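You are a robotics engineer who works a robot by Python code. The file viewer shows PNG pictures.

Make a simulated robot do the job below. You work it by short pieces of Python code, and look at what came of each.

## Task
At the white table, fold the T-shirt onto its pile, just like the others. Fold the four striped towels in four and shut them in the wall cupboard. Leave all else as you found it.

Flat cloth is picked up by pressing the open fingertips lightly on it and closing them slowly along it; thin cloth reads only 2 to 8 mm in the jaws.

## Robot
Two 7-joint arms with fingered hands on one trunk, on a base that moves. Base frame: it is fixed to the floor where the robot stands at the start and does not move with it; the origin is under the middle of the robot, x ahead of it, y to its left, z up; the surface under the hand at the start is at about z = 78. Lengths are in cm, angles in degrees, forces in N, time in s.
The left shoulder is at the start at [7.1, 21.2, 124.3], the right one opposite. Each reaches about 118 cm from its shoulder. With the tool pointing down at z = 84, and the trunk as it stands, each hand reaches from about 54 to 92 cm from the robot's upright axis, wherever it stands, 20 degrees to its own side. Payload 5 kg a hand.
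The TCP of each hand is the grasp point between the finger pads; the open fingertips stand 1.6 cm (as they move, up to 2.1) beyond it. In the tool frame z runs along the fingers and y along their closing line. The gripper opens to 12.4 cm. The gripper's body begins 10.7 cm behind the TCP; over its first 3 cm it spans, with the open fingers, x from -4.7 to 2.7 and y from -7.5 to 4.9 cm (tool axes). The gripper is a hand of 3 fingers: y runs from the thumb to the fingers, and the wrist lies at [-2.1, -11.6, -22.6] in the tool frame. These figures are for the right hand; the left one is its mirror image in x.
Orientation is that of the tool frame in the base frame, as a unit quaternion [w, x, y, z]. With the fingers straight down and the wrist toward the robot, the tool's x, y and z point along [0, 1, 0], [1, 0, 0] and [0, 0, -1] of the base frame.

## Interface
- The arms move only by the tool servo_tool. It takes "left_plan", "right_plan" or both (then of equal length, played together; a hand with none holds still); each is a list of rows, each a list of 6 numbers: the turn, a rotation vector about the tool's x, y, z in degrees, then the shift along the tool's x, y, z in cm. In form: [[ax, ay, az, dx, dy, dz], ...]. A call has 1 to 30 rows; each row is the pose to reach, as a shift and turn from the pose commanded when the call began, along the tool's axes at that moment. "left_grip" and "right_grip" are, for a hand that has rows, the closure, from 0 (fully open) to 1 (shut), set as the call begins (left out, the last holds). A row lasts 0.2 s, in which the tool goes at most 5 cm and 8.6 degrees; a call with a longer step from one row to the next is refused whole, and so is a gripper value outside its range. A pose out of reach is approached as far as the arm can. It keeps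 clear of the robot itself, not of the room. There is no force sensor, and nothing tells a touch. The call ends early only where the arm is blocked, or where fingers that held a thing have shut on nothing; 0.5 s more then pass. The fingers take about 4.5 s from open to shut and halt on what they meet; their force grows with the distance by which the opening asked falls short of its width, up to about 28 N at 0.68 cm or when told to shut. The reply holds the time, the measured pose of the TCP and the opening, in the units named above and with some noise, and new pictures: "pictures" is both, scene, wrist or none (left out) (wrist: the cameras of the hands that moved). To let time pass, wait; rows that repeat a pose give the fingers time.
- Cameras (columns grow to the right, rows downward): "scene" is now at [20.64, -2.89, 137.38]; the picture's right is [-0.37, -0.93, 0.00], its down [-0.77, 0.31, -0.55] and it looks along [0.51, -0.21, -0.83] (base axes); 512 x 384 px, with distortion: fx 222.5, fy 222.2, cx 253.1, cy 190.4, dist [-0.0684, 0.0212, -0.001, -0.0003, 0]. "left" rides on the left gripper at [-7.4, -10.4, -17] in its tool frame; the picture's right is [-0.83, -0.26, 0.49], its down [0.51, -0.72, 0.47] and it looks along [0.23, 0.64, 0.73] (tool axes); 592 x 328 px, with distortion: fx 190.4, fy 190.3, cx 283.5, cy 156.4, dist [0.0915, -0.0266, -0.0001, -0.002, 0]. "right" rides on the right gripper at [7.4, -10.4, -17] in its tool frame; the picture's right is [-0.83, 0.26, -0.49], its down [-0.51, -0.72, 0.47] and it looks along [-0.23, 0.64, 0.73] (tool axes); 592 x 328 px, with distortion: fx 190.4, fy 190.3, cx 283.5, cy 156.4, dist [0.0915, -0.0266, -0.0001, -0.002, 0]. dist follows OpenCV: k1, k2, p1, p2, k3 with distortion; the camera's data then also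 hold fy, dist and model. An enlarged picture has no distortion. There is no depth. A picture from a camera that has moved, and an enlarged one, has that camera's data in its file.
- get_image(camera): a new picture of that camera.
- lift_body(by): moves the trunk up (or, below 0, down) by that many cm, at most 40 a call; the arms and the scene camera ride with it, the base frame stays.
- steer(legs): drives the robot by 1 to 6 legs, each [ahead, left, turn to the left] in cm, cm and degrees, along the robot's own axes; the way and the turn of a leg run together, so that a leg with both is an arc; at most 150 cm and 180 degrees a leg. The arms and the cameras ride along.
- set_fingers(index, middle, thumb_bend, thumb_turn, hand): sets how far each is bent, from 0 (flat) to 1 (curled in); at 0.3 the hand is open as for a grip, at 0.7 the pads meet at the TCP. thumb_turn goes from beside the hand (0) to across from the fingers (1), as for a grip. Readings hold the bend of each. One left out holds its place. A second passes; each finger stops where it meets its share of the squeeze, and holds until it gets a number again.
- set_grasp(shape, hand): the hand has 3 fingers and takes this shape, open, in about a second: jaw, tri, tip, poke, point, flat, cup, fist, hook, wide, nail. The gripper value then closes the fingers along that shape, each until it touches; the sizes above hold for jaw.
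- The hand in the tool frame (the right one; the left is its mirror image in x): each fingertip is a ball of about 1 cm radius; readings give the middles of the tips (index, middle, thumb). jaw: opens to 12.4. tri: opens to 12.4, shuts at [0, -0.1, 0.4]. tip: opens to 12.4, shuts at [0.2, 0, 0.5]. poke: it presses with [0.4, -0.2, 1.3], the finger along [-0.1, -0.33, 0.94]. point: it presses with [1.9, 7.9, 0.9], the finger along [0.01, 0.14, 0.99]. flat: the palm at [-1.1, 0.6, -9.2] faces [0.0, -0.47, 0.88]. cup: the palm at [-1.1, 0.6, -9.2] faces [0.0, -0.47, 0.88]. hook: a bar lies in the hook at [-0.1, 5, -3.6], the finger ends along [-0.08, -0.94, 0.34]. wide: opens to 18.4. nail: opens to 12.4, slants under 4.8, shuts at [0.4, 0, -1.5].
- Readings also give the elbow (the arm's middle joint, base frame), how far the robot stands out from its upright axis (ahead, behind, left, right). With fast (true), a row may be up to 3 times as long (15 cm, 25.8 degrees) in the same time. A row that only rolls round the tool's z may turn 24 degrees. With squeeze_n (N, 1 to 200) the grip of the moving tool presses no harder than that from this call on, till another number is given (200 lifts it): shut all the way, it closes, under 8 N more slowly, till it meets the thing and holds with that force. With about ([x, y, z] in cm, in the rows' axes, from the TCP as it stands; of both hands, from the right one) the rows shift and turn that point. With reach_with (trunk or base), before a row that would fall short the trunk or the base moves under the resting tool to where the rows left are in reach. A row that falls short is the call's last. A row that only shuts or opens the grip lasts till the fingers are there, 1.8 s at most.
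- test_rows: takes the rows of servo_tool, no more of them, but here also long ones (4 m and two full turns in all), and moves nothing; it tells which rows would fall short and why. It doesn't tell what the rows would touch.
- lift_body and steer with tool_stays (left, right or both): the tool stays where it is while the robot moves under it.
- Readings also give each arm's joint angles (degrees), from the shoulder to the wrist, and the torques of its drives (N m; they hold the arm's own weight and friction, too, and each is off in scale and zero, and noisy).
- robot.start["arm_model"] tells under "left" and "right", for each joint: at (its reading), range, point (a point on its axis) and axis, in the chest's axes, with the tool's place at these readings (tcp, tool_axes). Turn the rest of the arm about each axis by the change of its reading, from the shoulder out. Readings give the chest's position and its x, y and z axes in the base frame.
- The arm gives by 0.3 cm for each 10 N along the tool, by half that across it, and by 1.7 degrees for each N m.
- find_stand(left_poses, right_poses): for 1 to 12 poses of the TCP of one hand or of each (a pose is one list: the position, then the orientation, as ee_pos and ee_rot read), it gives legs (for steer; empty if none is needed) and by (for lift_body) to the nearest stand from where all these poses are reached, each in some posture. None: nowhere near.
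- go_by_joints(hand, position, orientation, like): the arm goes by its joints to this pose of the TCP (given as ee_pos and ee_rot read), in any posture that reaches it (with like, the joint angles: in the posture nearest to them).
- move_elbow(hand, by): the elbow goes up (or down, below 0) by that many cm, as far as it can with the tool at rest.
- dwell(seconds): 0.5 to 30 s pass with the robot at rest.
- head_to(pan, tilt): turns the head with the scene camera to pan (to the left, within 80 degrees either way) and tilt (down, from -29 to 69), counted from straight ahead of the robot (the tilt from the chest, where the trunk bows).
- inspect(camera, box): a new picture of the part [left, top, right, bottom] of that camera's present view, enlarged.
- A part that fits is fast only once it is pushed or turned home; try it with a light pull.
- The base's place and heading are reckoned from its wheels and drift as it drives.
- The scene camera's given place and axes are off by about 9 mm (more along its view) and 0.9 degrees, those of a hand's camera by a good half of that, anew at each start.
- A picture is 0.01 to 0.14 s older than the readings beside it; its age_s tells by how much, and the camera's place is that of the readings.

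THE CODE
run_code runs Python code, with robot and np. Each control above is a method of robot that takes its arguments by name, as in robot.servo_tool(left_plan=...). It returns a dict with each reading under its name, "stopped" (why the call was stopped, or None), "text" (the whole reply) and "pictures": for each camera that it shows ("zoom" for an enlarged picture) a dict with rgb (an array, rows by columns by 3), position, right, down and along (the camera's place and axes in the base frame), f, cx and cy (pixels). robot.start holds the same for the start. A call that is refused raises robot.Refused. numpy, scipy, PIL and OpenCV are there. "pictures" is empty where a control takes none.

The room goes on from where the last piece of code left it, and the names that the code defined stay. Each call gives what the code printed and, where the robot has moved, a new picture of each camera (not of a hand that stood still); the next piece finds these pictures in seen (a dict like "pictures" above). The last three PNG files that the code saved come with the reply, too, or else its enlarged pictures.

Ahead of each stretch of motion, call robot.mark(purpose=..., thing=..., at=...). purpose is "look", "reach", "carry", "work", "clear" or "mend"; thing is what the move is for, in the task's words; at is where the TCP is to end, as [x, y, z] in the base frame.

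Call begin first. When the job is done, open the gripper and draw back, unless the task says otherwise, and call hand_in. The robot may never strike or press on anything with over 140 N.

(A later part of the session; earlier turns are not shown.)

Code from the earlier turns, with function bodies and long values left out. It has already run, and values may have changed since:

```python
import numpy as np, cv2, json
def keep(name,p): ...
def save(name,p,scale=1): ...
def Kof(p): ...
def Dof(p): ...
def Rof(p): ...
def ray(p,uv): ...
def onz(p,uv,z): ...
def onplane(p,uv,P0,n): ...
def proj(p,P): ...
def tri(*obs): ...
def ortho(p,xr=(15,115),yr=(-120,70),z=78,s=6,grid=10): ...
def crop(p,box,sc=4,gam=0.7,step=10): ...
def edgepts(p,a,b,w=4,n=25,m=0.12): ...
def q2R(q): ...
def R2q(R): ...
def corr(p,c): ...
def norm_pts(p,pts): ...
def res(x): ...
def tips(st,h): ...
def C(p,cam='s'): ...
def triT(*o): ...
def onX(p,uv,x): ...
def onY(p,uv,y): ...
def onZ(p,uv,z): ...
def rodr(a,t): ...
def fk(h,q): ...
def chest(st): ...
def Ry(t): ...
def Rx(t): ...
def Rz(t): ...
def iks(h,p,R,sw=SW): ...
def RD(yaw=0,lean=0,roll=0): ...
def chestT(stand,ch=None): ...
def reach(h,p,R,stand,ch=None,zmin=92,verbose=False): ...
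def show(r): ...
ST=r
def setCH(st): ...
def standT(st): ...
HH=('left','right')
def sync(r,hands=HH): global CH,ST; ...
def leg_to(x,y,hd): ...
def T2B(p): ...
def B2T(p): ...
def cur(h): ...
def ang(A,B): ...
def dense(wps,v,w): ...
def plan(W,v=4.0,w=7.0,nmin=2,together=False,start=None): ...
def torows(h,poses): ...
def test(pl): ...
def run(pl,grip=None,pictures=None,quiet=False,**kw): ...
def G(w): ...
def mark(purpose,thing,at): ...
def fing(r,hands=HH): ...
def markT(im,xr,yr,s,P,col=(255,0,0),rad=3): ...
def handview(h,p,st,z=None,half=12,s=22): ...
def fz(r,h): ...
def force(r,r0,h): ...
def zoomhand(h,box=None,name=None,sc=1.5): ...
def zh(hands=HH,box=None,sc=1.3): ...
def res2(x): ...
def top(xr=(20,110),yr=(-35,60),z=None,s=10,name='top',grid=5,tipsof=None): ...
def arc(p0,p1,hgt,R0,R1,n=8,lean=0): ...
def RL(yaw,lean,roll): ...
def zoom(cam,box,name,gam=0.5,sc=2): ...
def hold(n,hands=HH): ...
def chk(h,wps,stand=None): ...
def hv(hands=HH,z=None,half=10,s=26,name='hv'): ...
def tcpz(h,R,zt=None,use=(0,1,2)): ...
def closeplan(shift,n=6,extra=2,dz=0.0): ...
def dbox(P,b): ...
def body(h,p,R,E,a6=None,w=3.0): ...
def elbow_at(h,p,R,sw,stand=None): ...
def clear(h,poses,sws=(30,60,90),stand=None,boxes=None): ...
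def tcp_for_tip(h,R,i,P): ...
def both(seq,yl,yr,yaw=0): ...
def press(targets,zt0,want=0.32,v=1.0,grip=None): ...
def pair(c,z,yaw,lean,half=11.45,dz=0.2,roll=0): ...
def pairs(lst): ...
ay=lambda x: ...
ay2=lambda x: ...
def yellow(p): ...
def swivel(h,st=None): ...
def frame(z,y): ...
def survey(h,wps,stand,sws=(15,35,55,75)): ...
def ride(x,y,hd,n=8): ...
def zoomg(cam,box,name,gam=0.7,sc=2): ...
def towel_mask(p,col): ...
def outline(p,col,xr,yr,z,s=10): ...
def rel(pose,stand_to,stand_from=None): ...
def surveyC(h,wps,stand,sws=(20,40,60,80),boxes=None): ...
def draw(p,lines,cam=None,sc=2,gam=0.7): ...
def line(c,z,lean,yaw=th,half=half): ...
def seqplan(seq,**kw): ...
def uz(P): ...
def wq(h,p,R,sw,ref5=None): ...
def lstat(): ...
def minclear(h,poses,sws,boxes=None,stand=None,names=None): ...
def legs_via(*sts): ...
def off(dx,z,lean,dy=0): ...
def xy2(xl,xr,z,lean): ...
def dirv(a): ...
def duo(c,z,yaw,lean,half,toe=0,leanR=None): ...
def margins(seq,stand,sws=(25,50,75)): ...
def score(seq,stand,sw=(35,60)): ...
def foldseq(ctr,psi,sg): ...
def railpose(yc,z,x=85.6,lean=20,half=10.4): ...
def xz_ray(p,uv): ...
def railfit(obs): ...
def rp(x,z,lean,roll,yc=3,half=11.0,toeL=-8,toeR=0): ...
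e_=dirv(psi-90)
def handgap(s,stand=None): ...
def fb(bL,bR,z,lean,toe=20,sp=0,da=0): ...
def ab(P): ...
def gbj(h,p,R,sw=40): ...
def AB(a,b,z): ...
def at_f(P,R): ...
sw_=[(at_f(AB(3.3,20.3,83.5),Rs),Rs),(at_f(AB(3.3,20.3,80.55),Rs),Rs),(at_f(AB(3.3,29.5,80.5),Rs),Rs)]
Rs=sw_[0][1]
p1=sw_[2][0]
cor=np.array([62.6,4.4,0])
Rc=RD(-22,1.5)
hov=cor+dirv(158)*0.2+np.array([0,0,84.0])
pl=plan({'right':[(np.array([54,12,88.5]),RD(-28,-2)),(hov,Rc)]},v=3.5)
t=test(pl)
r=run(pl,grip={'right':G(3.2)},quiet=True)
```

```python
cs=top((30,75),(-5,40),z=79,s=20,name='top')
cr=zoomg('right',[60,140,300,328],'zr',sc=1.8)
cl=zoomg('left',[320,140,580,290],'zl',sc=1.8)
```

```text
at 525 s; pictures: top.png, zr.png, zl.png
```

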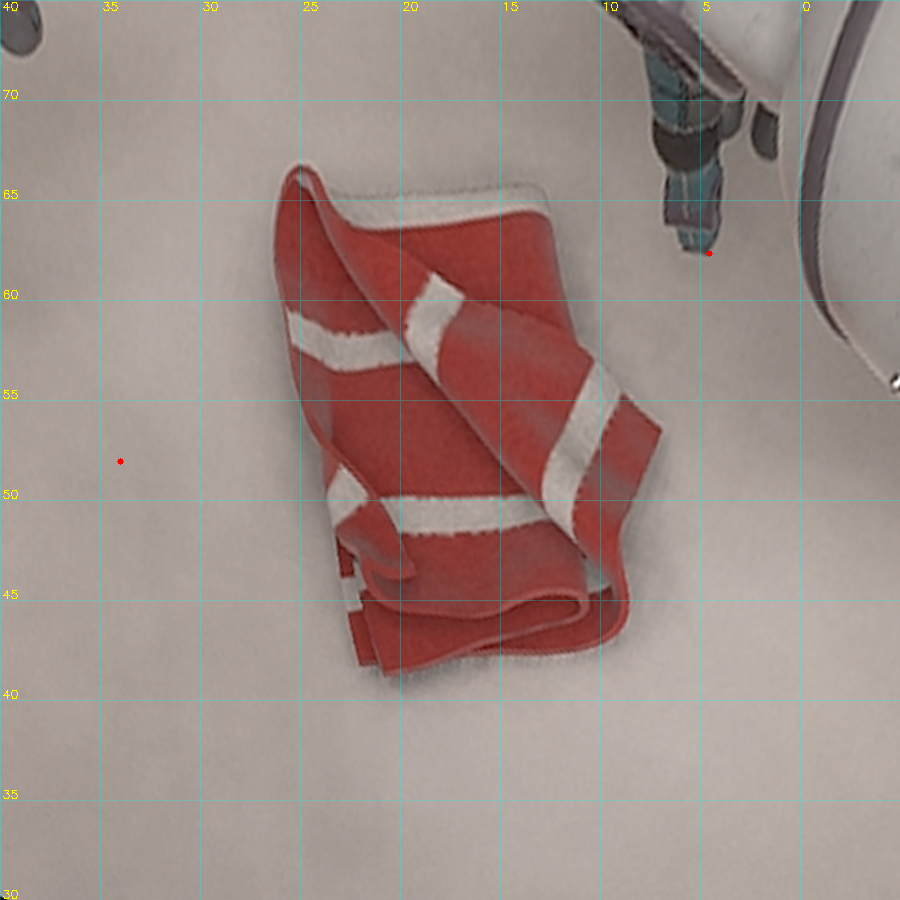

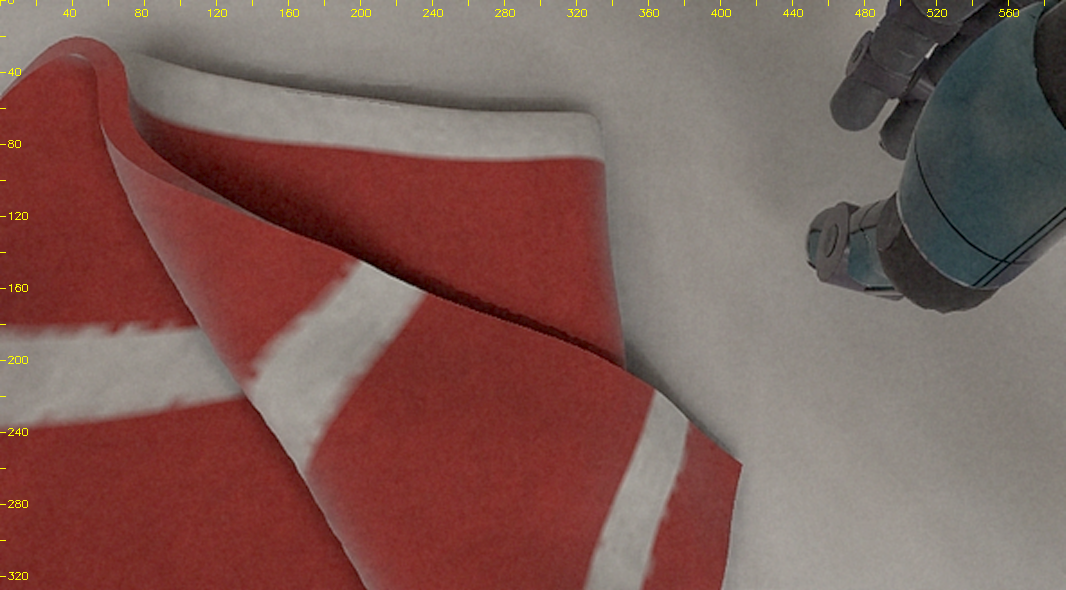

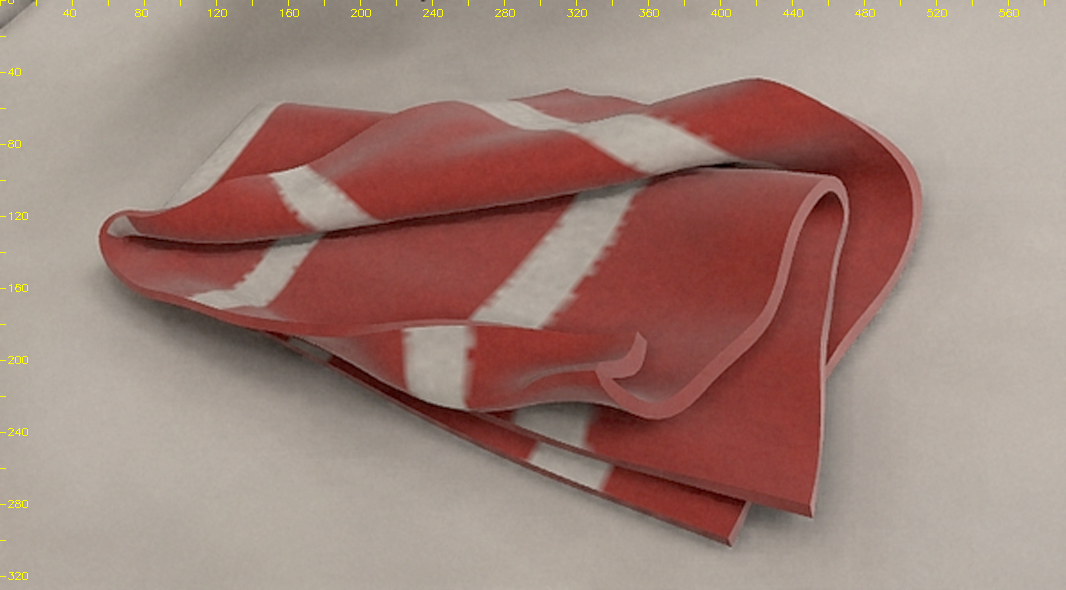

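```python
print(triT((cr,(412,258)),(cl,(315,50))), B2T(onZ(cr,(412,258),78.8)) if False else '')
print('lip',triT((cl,(355,186)),(cs,proj(cs,T2B([[46.3,19.3,79]]))[0])))
print('corner',triT((cr,(412,258)),(cl,(315,50)),(cs,proj(cs,T2B([[53.5,6.95,79]]))[0])))
s_=standT(ST); print(s_)
for h in HH:
  for yaw in (-52,-40):
    print(h,yaw)
    margins([{h:(np.array(p),RD(yaw,l))} for p,l in [((53.3,7.3,79.8),1.5),((51,11,86.5),15),((46,17,87),30),((42.5,21.5,82.5),45),((41,23.5,82.5),45)]],s_)
```

```text
(array([54. ,  6.9, 78.6]), [0.05, 0.05]) 
lip (array([45.1, 19.1, 81.2]), [0.2, 0.2])
corner (array([54. ,  6.9, 78.5]), [0.05, 0.08, 0.07])
(np.float64(-14.57547121138644), np.float64(17.33263219958368), np.float64(-27.599999999999998))
left -52
   l:40/44/44 q6=-59
   l:31/31/31 q6=-52
   l:25/25/25 q6=-41
   l:10/27/32 q6=-45
   l:7/23/31 q6=-51
left -40
   l:40/42/42 q6=-61
   l:28/28/28 q6=-53
   l:21/21/21 q6=-35
   l:6/24/29 q6=-31
   l:2/19/28 q6=-38
right -52
   r:19/22/20 q6=-91
   r:11/10/16 q6=-105
   r:2/-2/1 q6=-117
   r:-1/-8/-7 q6=-123
   r:-3/-10/-8 q6=-125
right -40
   r:22/25/23 q6=-85
   r:20/18/20 q6=-97
   r:12/6/7 q6=-109
   r:7/-1/-3 q6=-116
   r:5/-3/-4 q6=-118
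at 525 s; pictures: none, as the robot has not moved
```

```python
Rl=RD(-60,0)
Lh=(np.array([53.9,7.4,83.2]),Rl); Rp=(np.array([65,-11,89]),RD(-5,10))
print(handgap({'left':Lh,'right':Rp}), handgap({'left':(np.array([54.4,6.6,79.4]),Rl),'right':Rp}))
seq=[{'left':(np.array([52,24,93]),RD(-42,16)),'right':(np.array([64,-6,88]),RD(-11,7))},{'left':Lh,'right':Rp}]
pl=seqplan(seq,v=3.5)
print([handgap({h:pl[h][i] for h in HH}) for i in range(0,len(pl['left']),2)])
t=test(pl); assert 'every row' in t['text']
mark('mend','red towel',[54.4,6.6,79.4])
r=run(pl,grip={'left':G(3.2)},quiet=True); fing(r,['left']); print(swivel('left'),swivel('right'))
hv(['left'],z=79,half=8,s=40); zh(['left'])
```

```text
(7.2, (np.int64(1), np.int64(0))) (8.9, (np.int64(19), np.int64(21)))
[(12.9, (np.int64(18), np.int64(0))), (13.8, (np.int64(19), np.int64(0))), (11.3, (np.int64(19), np.int64(0))), (8.7, (np.int64(20), np.int64(0))), (7.3, (np.int64(20), np.int64(0)))]
10 rows; every row is in reach
left fingertips at the last pose, as now bent (base frame): [[53.6, -11.2, 82.8], [56.0, -10.7, 82.8], [53.1, -5.6, 83.0]]
right fingertips at the last pose, as now bent (base frame): [[61.7, -29.4, 89.0], [60.9, -31.5, 89.0], [56.6, -28.2, 88.3]]
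 left err=[-0.03 -0.03  0.02] w=3.15 bend=[0.59, 0.59, 0.6, 1.0] tipz=[82.78 82.68 82.87] tool=[[-0.82, 2.6, 0.43], [1.52, 2.6, 0.54], [0.0, -2.65, 0.36]]
46.0 74.0
at 528 s; pictures: scene, right, left, hv.png, zh.png
```

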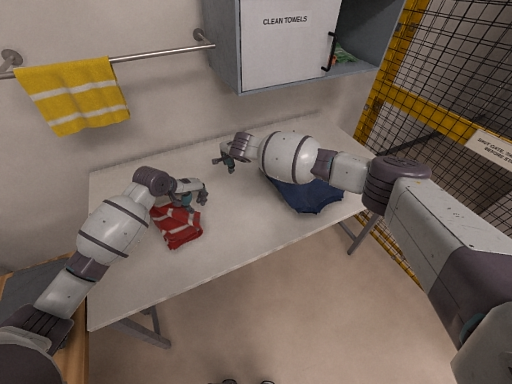

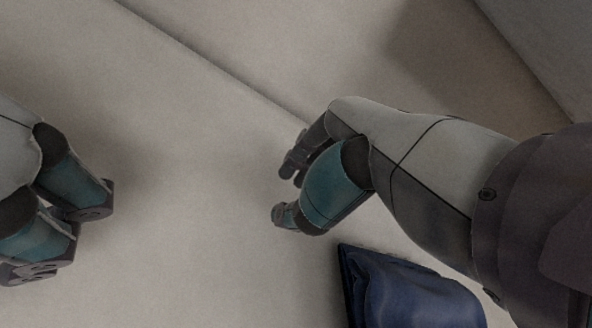

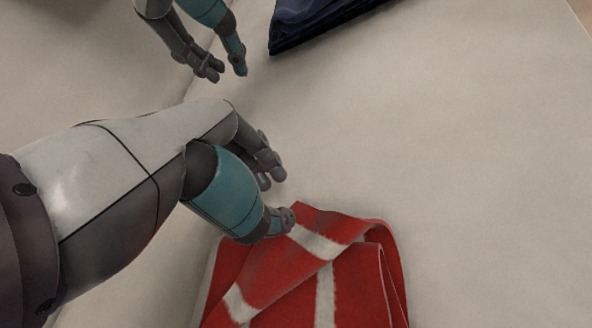

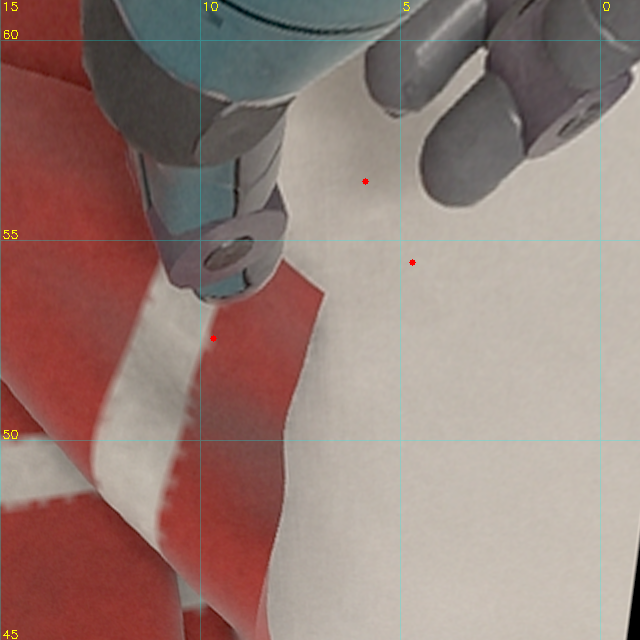

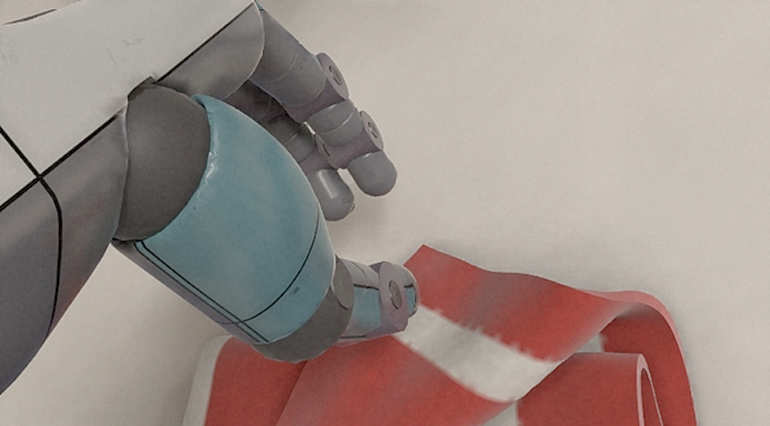

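```python
zt=tcpz('left',Rl,79.05)
pl=plan({'left':[(np.array([53.6,7.3,81.6]),Rl),(np.array([53.95,6.65,zt]),Rl)]},v=1.0,nmin=3)
r=run(pl,quiet=True); fing(r,['left'])
zh(['left'])
```

```text
tip heights [-0.43 -0.54 -0.36]
 left err=[ 0.02 -0.    0.29] w=3.21 bend=[0.59, 0.59, 0.59, 1.0] tipz=[79.34 79.24 79.45] tool=[[-0.82, 2.6, 0.43], [1.52, 2.6, 0.54], [0.0, -2.65, 0.36]]
at 529 s; pictures: scene, left, zh.png
```

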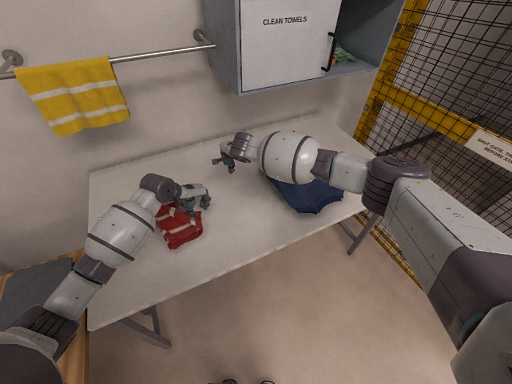

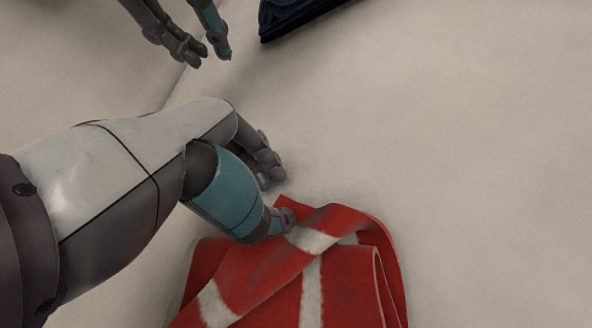

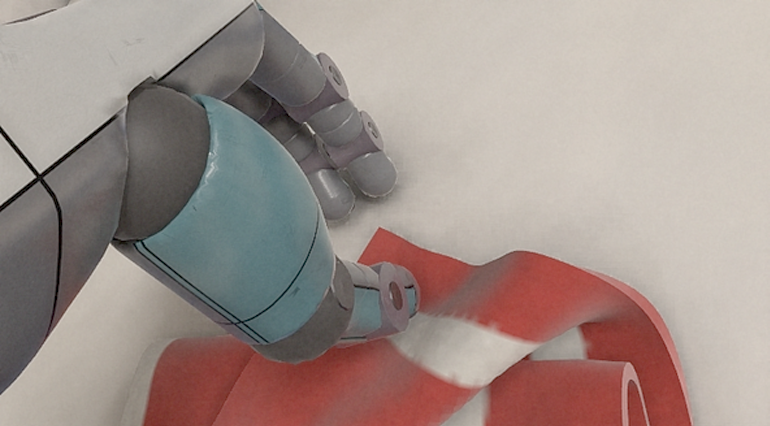

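```python
r=run(closeplan({'left':-0.4},n=6,extra=4),grip={'left':1.0},quiet=True); fing(r,['left'])
p,R=cur('left')
r=run(plan({'left':[(p+np.array([0,0,2.5])+dirv(125)*0.3,RD(-58,4))]},v=1.0),quiet=True); fing(r,['left'])
zh(['left'])
```

```text
left err=[ 0.04 -0.1   0.23] w=0.0 bend=[0.7, 0.72, 0.7, 1.0] tipz=[79.19 79.35 79.6 ] tool=[[-0.89, 0.28, 0.54], [1.72, -0.13, 0.38], [0.29, -0.29, 0.13]]
 left err=[ 0.1  -0.02  0.12] w=0.0 bend=[0.7, 0.72, 0.7, 1.0] tipz=[81.69 81.78 81.78] tool=[[-0.88, 0.57, 0.47], [1.6, 0.19, 0.35], [0.2, -0.28, 0.32]]
at 534 s; pictures: scene, left, zh.png
```

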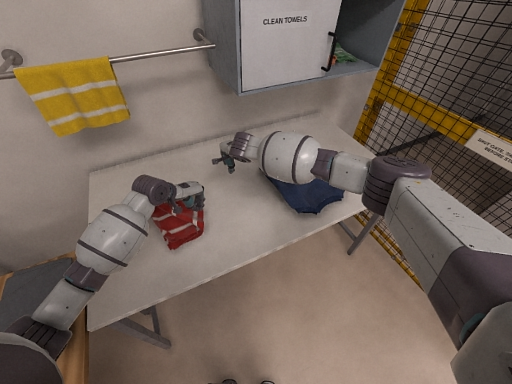

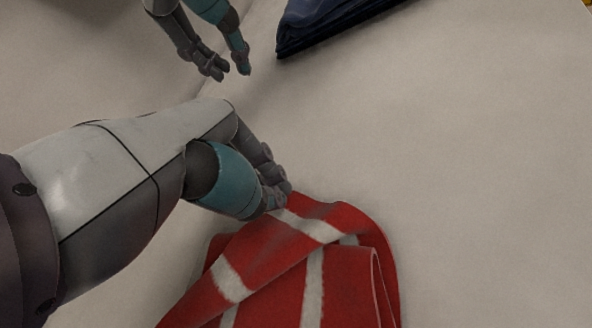

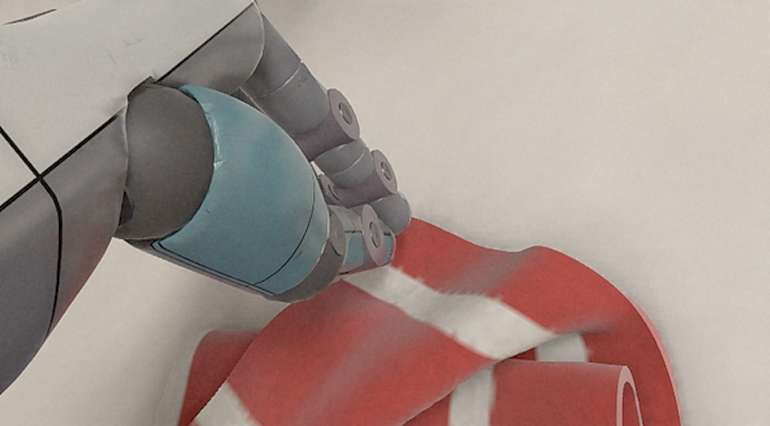

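```python
cs=top((38,72),(-5,30),z=79,s=24,name='top')
cr=zoomg('right',[0,160,200,328],'zr',sc=1.5)
hv(['left'],z=79,half=8,s=40)
```

```text
at 535 s; pictures: top.png, zr.png, hv.png
```

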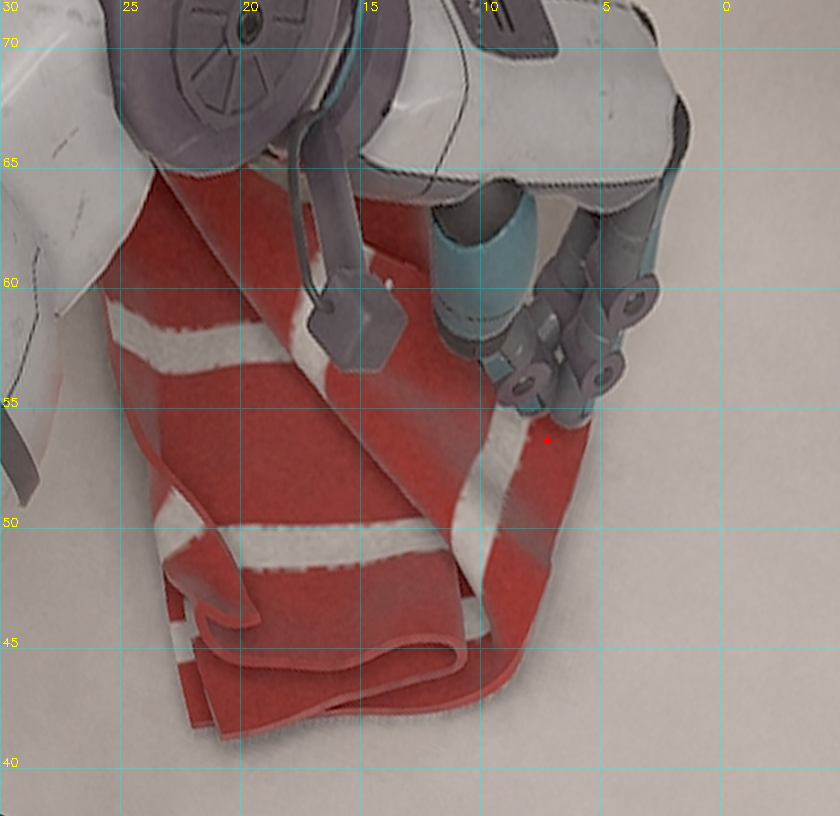

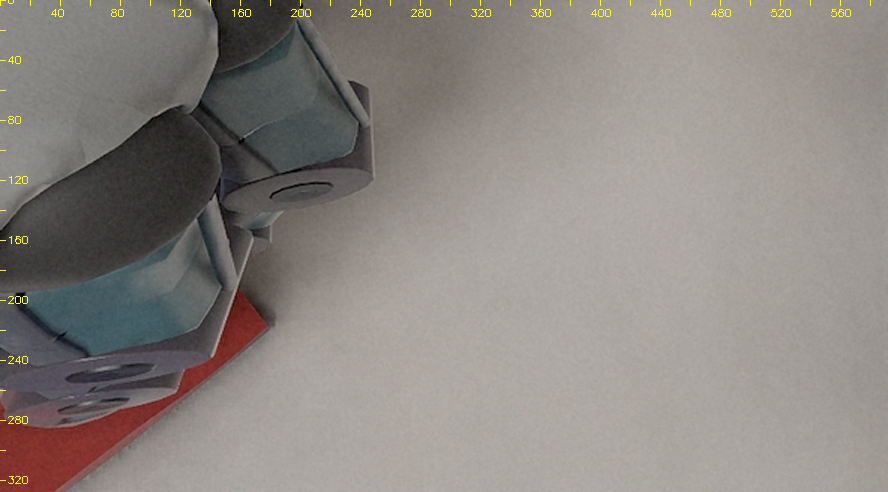

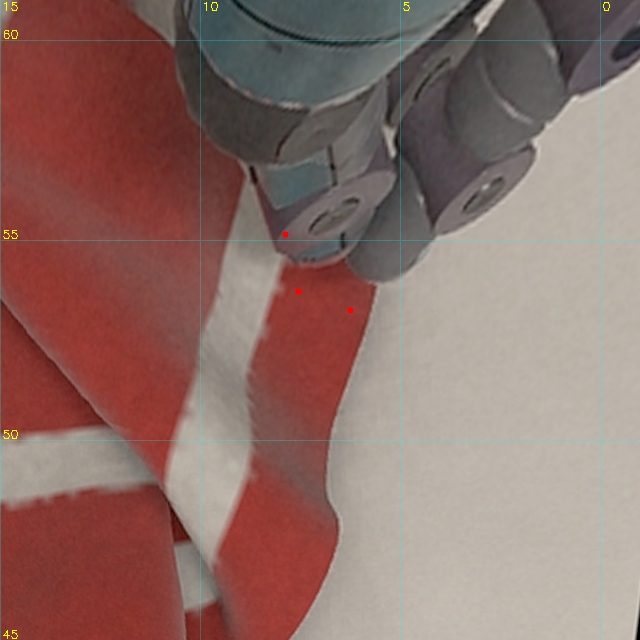

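```python
Rl=RD(-35,-12)
pl=plan({'left':[(np.array([56.6,8.4,84.5]),Rl)]},v=2.5)
t=test(pl); assert 'every row' in t['text']
r=run(pl,grip={'left':G(3.4)},quiet=True); fing(r,['left']); print(swivel('left'))
cs=top((42,66),(0,24),z=79,s=36,name='top')
cl=zoomg('left',[210,170,390,290],'zl',sc=1.8)
```

```text
5 rows; every row is in reach
left fingertips at the last pose, as now bent (base frame): [[56.2, -9.2, 84.0], [58.1, -7.4, 84.2], [56.6, -7.9, 84.6]]
 left err=[0.02 0.02 0.06] w=3.48 bend=[0.59, 0.59, 0.58, 1.0] tipz=[83.58 83.49 84.91] tool=[[-0.76, 2.63, 0.44], [1.49, 2.6, 0.53], [0.04, -2.81, 0.25]]
38.0
at 536 s; pictures: scene, left, top.png, zl.png
```

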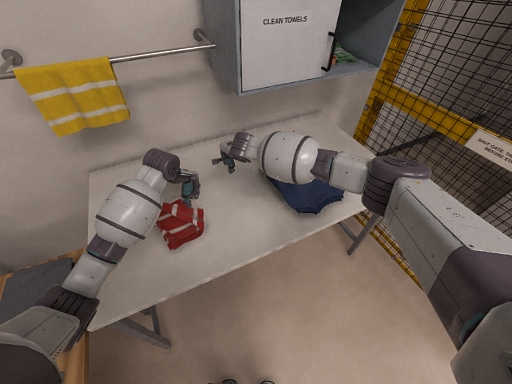

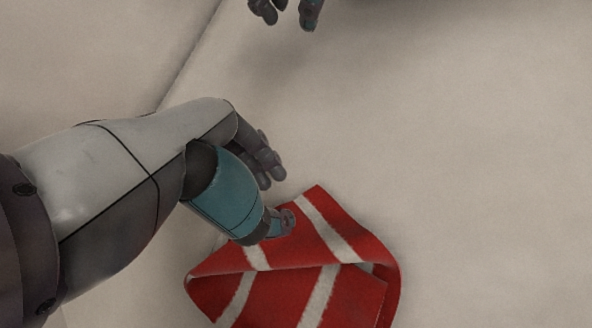

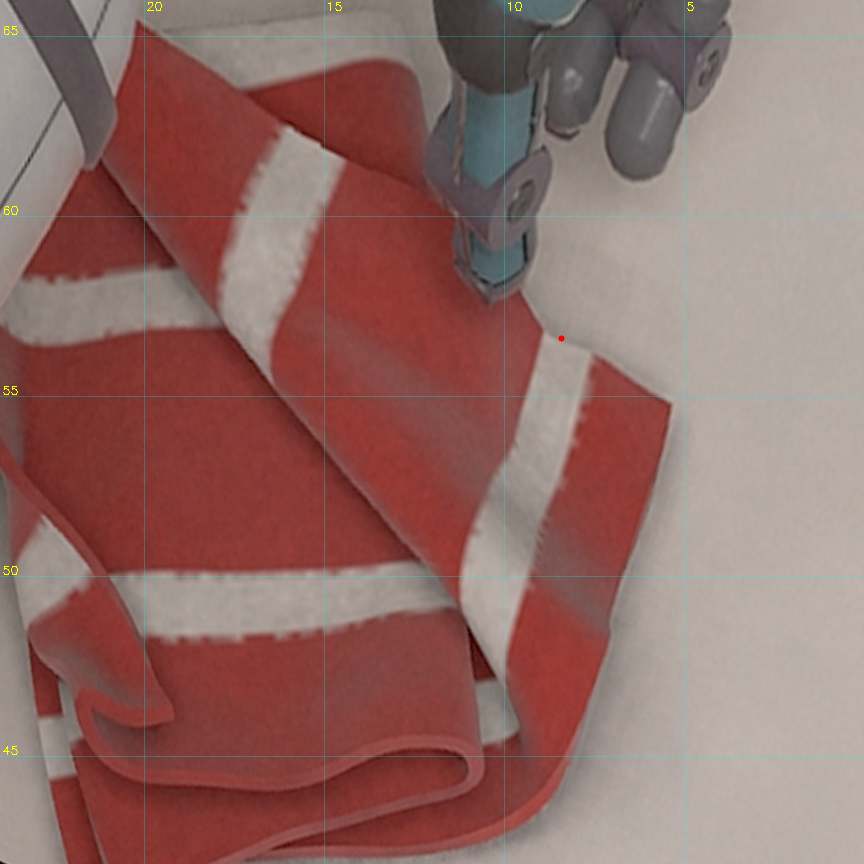

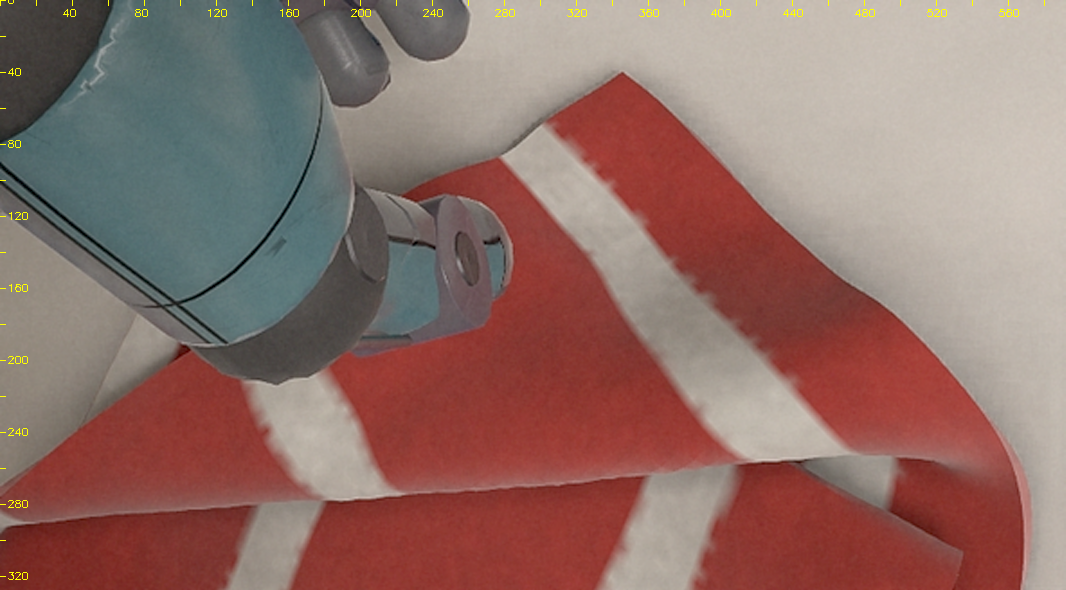

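```python
def tp_(px,py,xr=(42,66),yr=(0,24),s=36,z=79,c=None): return proj(c or cs,T2B([[xr[1]-py/s,yr[1]-px/s,z]]))[0]
for nm,a,b in [('corner',(671,403),(346,40)),('stripe out',(594,354),(302,69)),('stripe in',(544,334),(278,88)),('crease stripe a',(505,677),(472,252)),('crease stripe b',(460,600),(410,255))]:
    print(nm,triT((cs,tp_(*a)),(cl,b)))
print(B2T(cs['position']),B2T(cl['position']))
for uv in [(260,93),(240,100),(226,106),(100,196),(60,228),(20,255)]:
    print(uv,[ (z,B2T(onZ(cl,uv,z)).round(1)[:2]) if False else np.round(onZ(cl,uv,z),1) for z in (79,80,81)])
```

```text
corner (array([55.1,  5.3, 78.6]), [0.0, 0.0])
stripe out (array([56.2,  7.5, 78.9]), [0.01, 0.01])
stripe in (array([56.9,  8.9, 78.8]), [0.01, 0.01])
crease stripe a (array([46.7, 10.1, 79.7]), [0.07, 0.07])
crease stripe b (array([48.5, 11.3, 80.3]), [0.09, 0.09])
[ -4.85  11.76 153.62] [ 46.73   6.26 103.4 ]
(260, 93) [array([57.5,  9.5, 79. ]), array([57.1,  9.4, 80. ]), array([56.6,  9.3, 81. ])]
(240, 100) [array([58.3, 10.3, 79. ]), array([57.8, 10.2, 80. ]), array([57.3, 10. , 81. ])]
(226, 106) [array([58.8, 11. , 79. ]), array([58.3, 10.8, 80. ]), array([57.8, 10.6, 81. ])]
(100, 196) [array([62.7, 18.5, 79. ]), array([62.1, 18. , 80. ]), array([61.4, 17.5, 81. ])]
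(60, 228) [array([64. , 21.1, 79. ]), array([63.3, 20.5, 80. ]), array([62.6, 19.9, 81. ])]
(20, 255) [array([65.4, 23.7, 79. ]), array([64.6, 23. , 80. ]), array([63.9, 22.3, 81. ])]
at 536 s; pictures: none, as the robot has not moved
```

```python
Rl=RD(-22,-2.5)
c_=np.array([56.7,8.85])
r=run(plan({'left':[(np.array([*c_,81.8]),Rl)]},v=1.5),grip={'left':G(4.3)},quiet=True)
zt=tcpz('left',Rl,79.08)
r=run(plan({'left':[(np.array([*c_,zt]),Rl)]},v=1.0,nmin=3),quiet=True); fing(r,['left']); print(B2T(tips(r,'left')))
zh(['left'])
```

```text
tip heights [-0.64 -0.65 -0.18]
 left err=[ 0.07 -0.08  0.51] w=4.14 bend=[0.56, 0.56, 0.56, 1.0] tipz=[79.36 79.33 79.76] tool=[[-0.91, 3.05, 0.51], [1.46, 3.09, 0.52], [0.11, -3.34, 0.41]]
[[59.22  6.79 79.36]
 [60.16  8.97 79.33]
 [53.71 10.14 79.76]]
at 539 s; pictures: scene, left, zh.png
```

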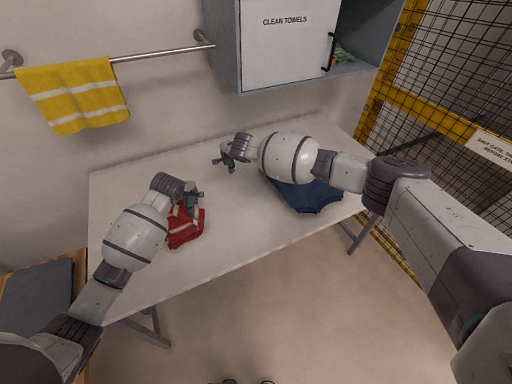

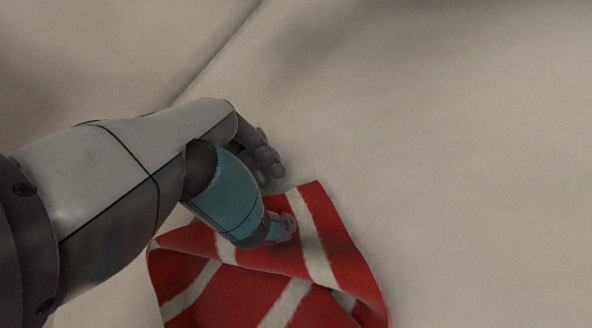

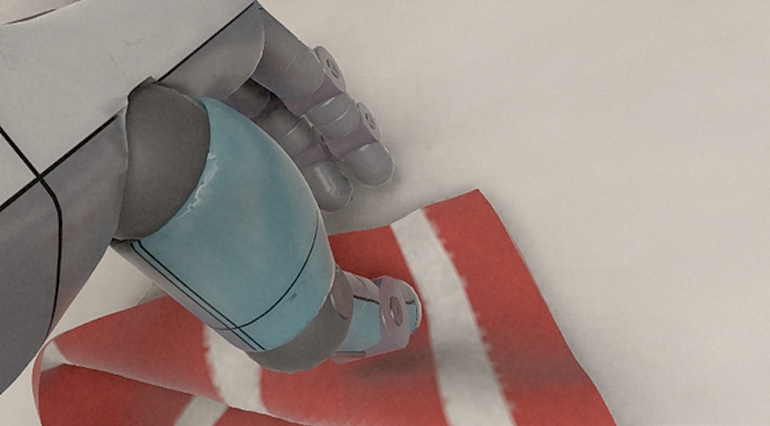

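```python
r=run(closeplan({'left':-0.9},n=7,extra=4,dz=0.08),grip={'left':1.0},quiet=True); fing(r,['left'])
zh(['left'])
```

```text
left err=[ 0.09 -0.12  0.31] w=0.0 bend=[0.72, 0.72, 0.64, 1.0] tipz=[79.7  79.45 79.77] tool=[[-0.71, -0.41, 0.21], [1.25, 0.05, 0.43], [-0.02, -1.69, 0.19]]
at 541 s; pictures: scene, left, zh.png
```

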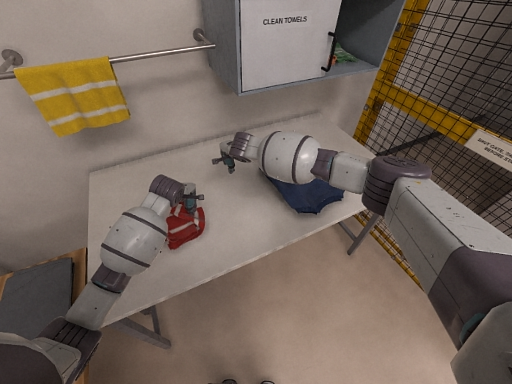

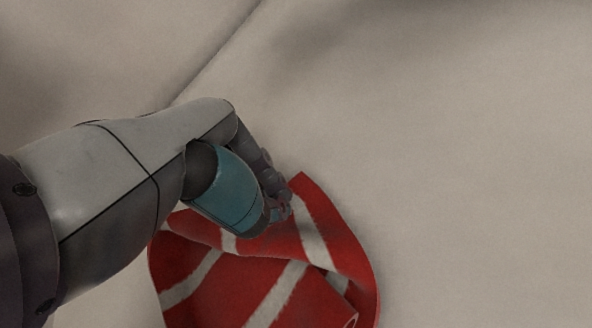

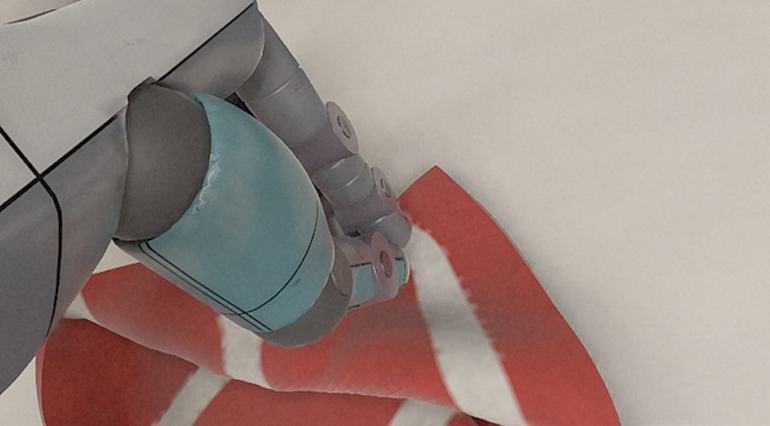

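```python
p,R=cur('left')
r=run(plan({'left':[(p+np.array([0,0,2.8])+dirv(130)*0.3,RD(-24,2))]},v=1.0),quiet=True); fing(r,['left'])
zh(['left']); cs=top((40,70),(-2,28),z=79,s=30,name='top')
```

```text
left err=[ 0.05 -0.05  0.07] w=0.0 bend=[0.72, 0.72, 0.65, 1.0] tipz=[82.18 82.01 82.2 ] tool=[[-0.71, -0.45, 0.26], [1.32, 0.07, 0.44], [-0.02, -1.69, 0.19]]
at 542 s; pictures: scene, left, zh.png, top.png
```

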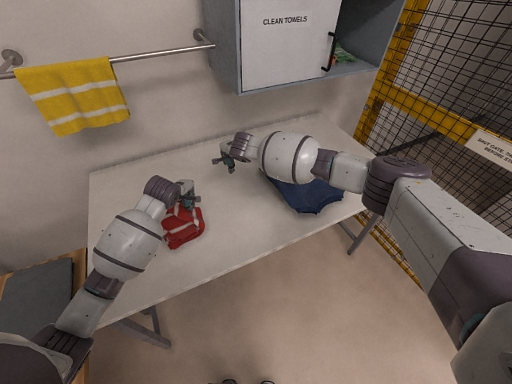

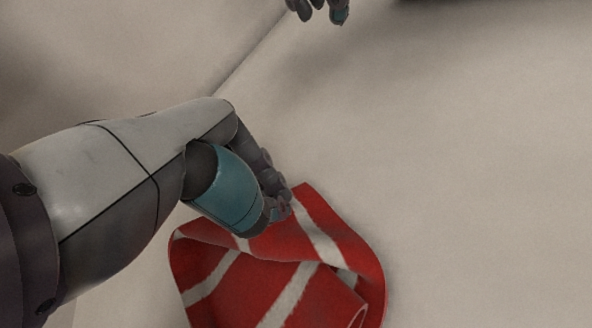

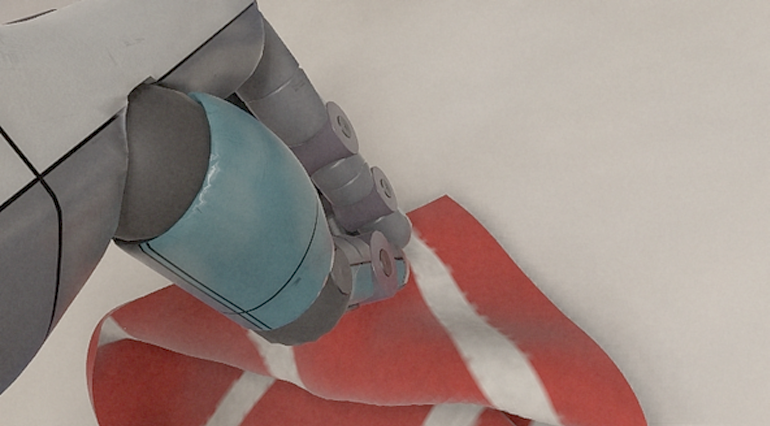

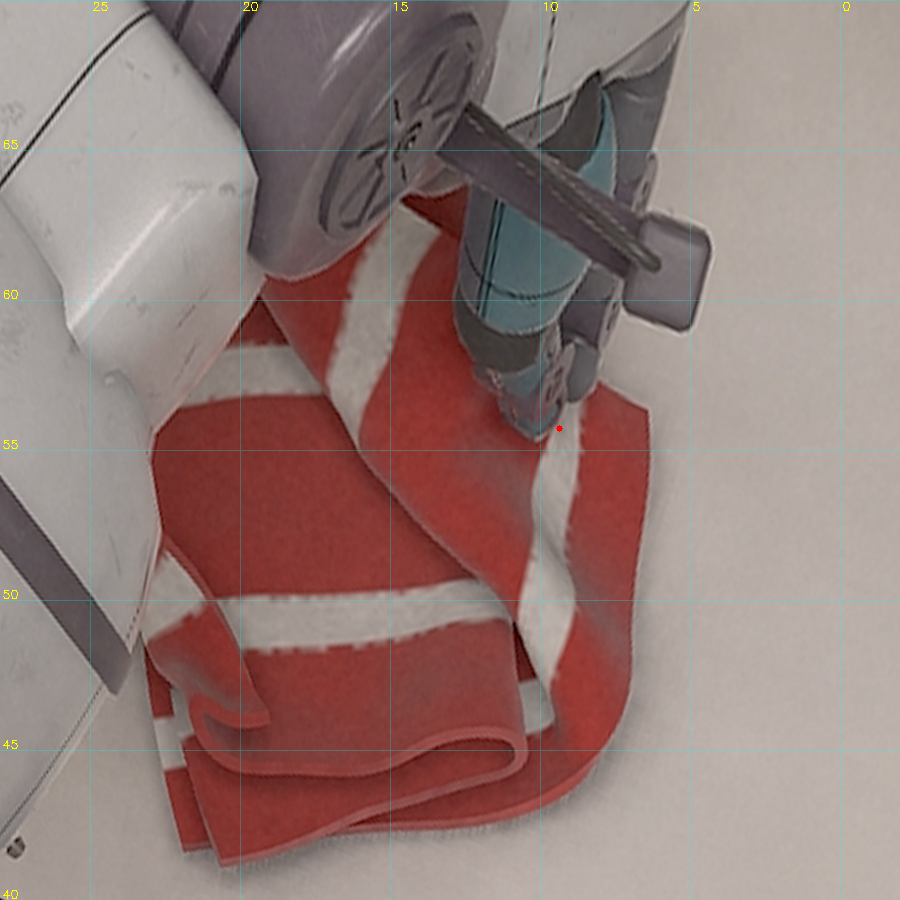

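```python
pl=plan({'left':[(np.array([54.6,12,86]),RD(-32,12)),(np.array([52,16,87.6]),RD(-40,24)),(np.array([49.5,19.5,86.8]),RD(-45,34))]},v=1.6)
t=test(pl); assert 'every row' in t['text']
r=run(pl,quiet=True); fing(r,['left']); print(swivel('left'))
zh(['left']); cs=top((38,68),(2,32),z=80,s=30,name='top')
```

```text
10 rows; every row is in reach
left fingertips at the last pose, as now bent (base frame): [[52.4, 4.3, 86.4], [54.4, 4.8, 86.6], [52.5, 5.5, 85.8]]
 left err=[0.06 0.02 0.17] w=0.0 bend=[0.72, 0.72, 0.65, 1.0] tipz=[86.57 86.62 85.96] tool=[[-0.69, -0.26, 0.31], [1.37, 0.16, 0.53], [0.01, -1.55, 0.16]]
79.0
at 545 s; pictures: scene, left, zh.png, top.png
```

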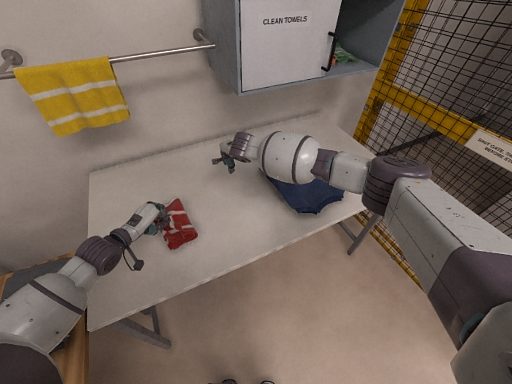

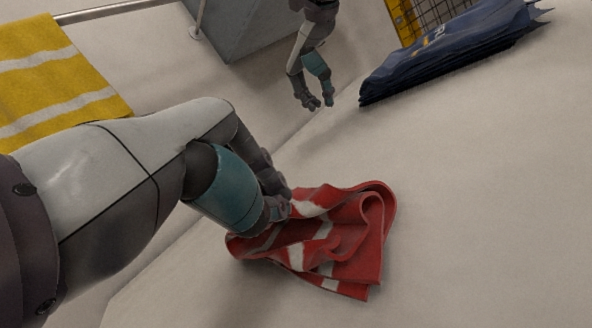

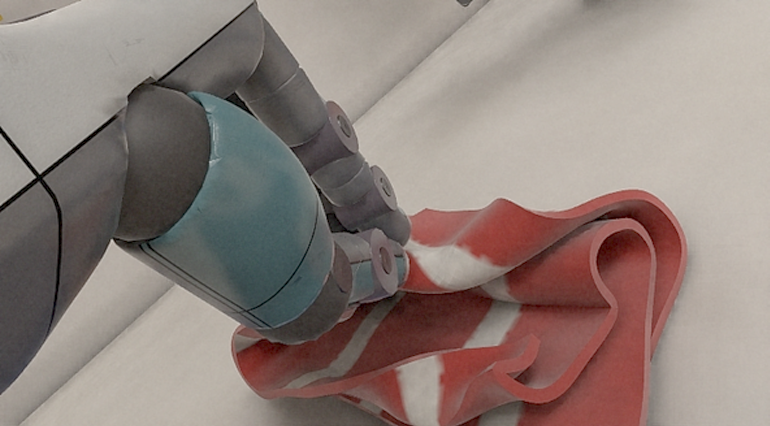

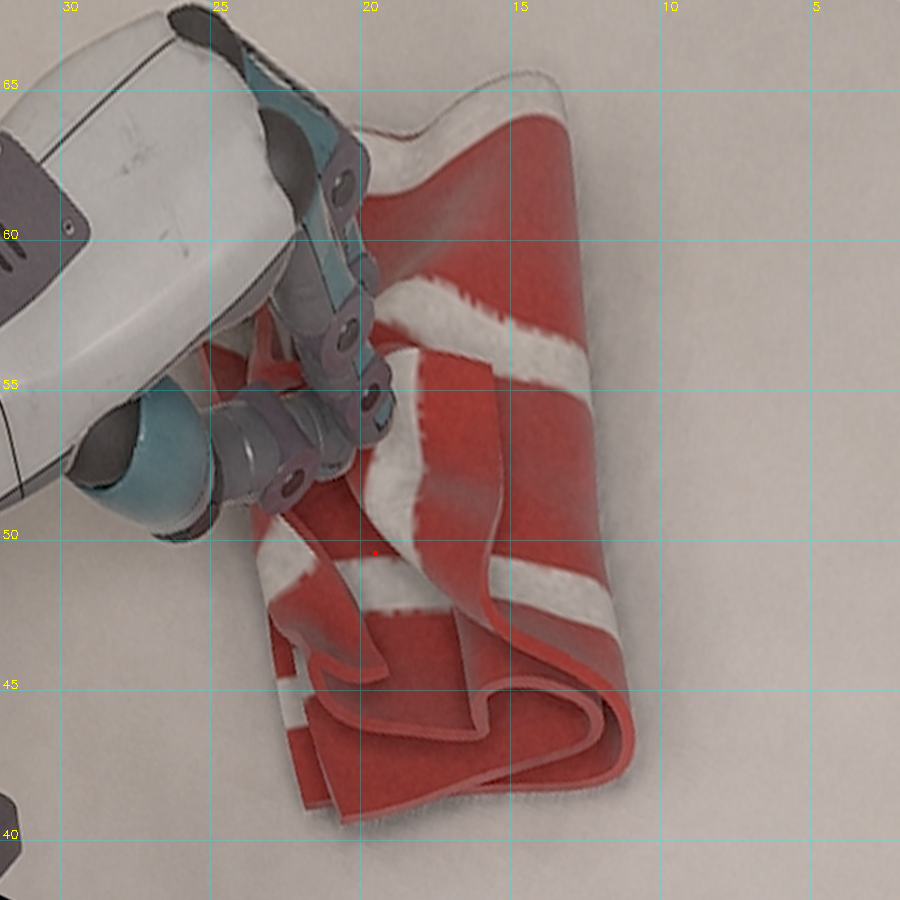

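```python
pl=plan({'left':[(np.array([48.6,21.2,85.0]),RD(-45,30)),(np.array([48.3,21.8,83.6]),RD(-45,22))]},v=1.2)
t=test(pl); assert 'every row' in t['text']
r=run(pl,quiet=True); fing(r,['left'])
p,R=cur('left')
pl={'left':[(p+dirv(-45)*1.2*min(1,(i+1)/7)+np.array([0,0,0.9])*min(1,(i+1)/7),R) for i in range(9)]}
r=run(pl,grip={'left':G(6.0)},quiet=True); fing(r,['left']); print(B2T(tips(r,'left')))
zh(['left']); cs=top((38,68),(2,32),z=80,s=30,name='top')
```

```text
5 rows; every row is in reach
left fingertips at the last pose, as now bent (base frame): [[51.9, 6.8, 83.3], [54.0, 7.3, 83.3], [51.9, 8.2, 82.9]]
 left err=[0.05 0.04 0.11] w=0.0 bend=[0.72, 0.72, 0.65, 1.0] tipz=[83.33 83.34 82.98] tool=[[-0.69, -0.26, 0.31], [1.43, 0.08, 0.43], [0.01, -1.55, 0.16]]
 left err=[0.07 0.03 0.07] w=5.97 bend=[0.5, 0.51, 0.5, 1.0] tipz=[85.64 85.59 82.7 ] tool=[[-0.82, 4.02, 0.46], [1.6, 3.99, 0.5], [-0.05, -4.1, 0.37]]
[[51.4  17.64 85.64]
 [53.1  19.36 85.59]
 [46.59 23.54 82.7 ]]
at 548 s; pictures: scene, left, zh.png, top.png
```

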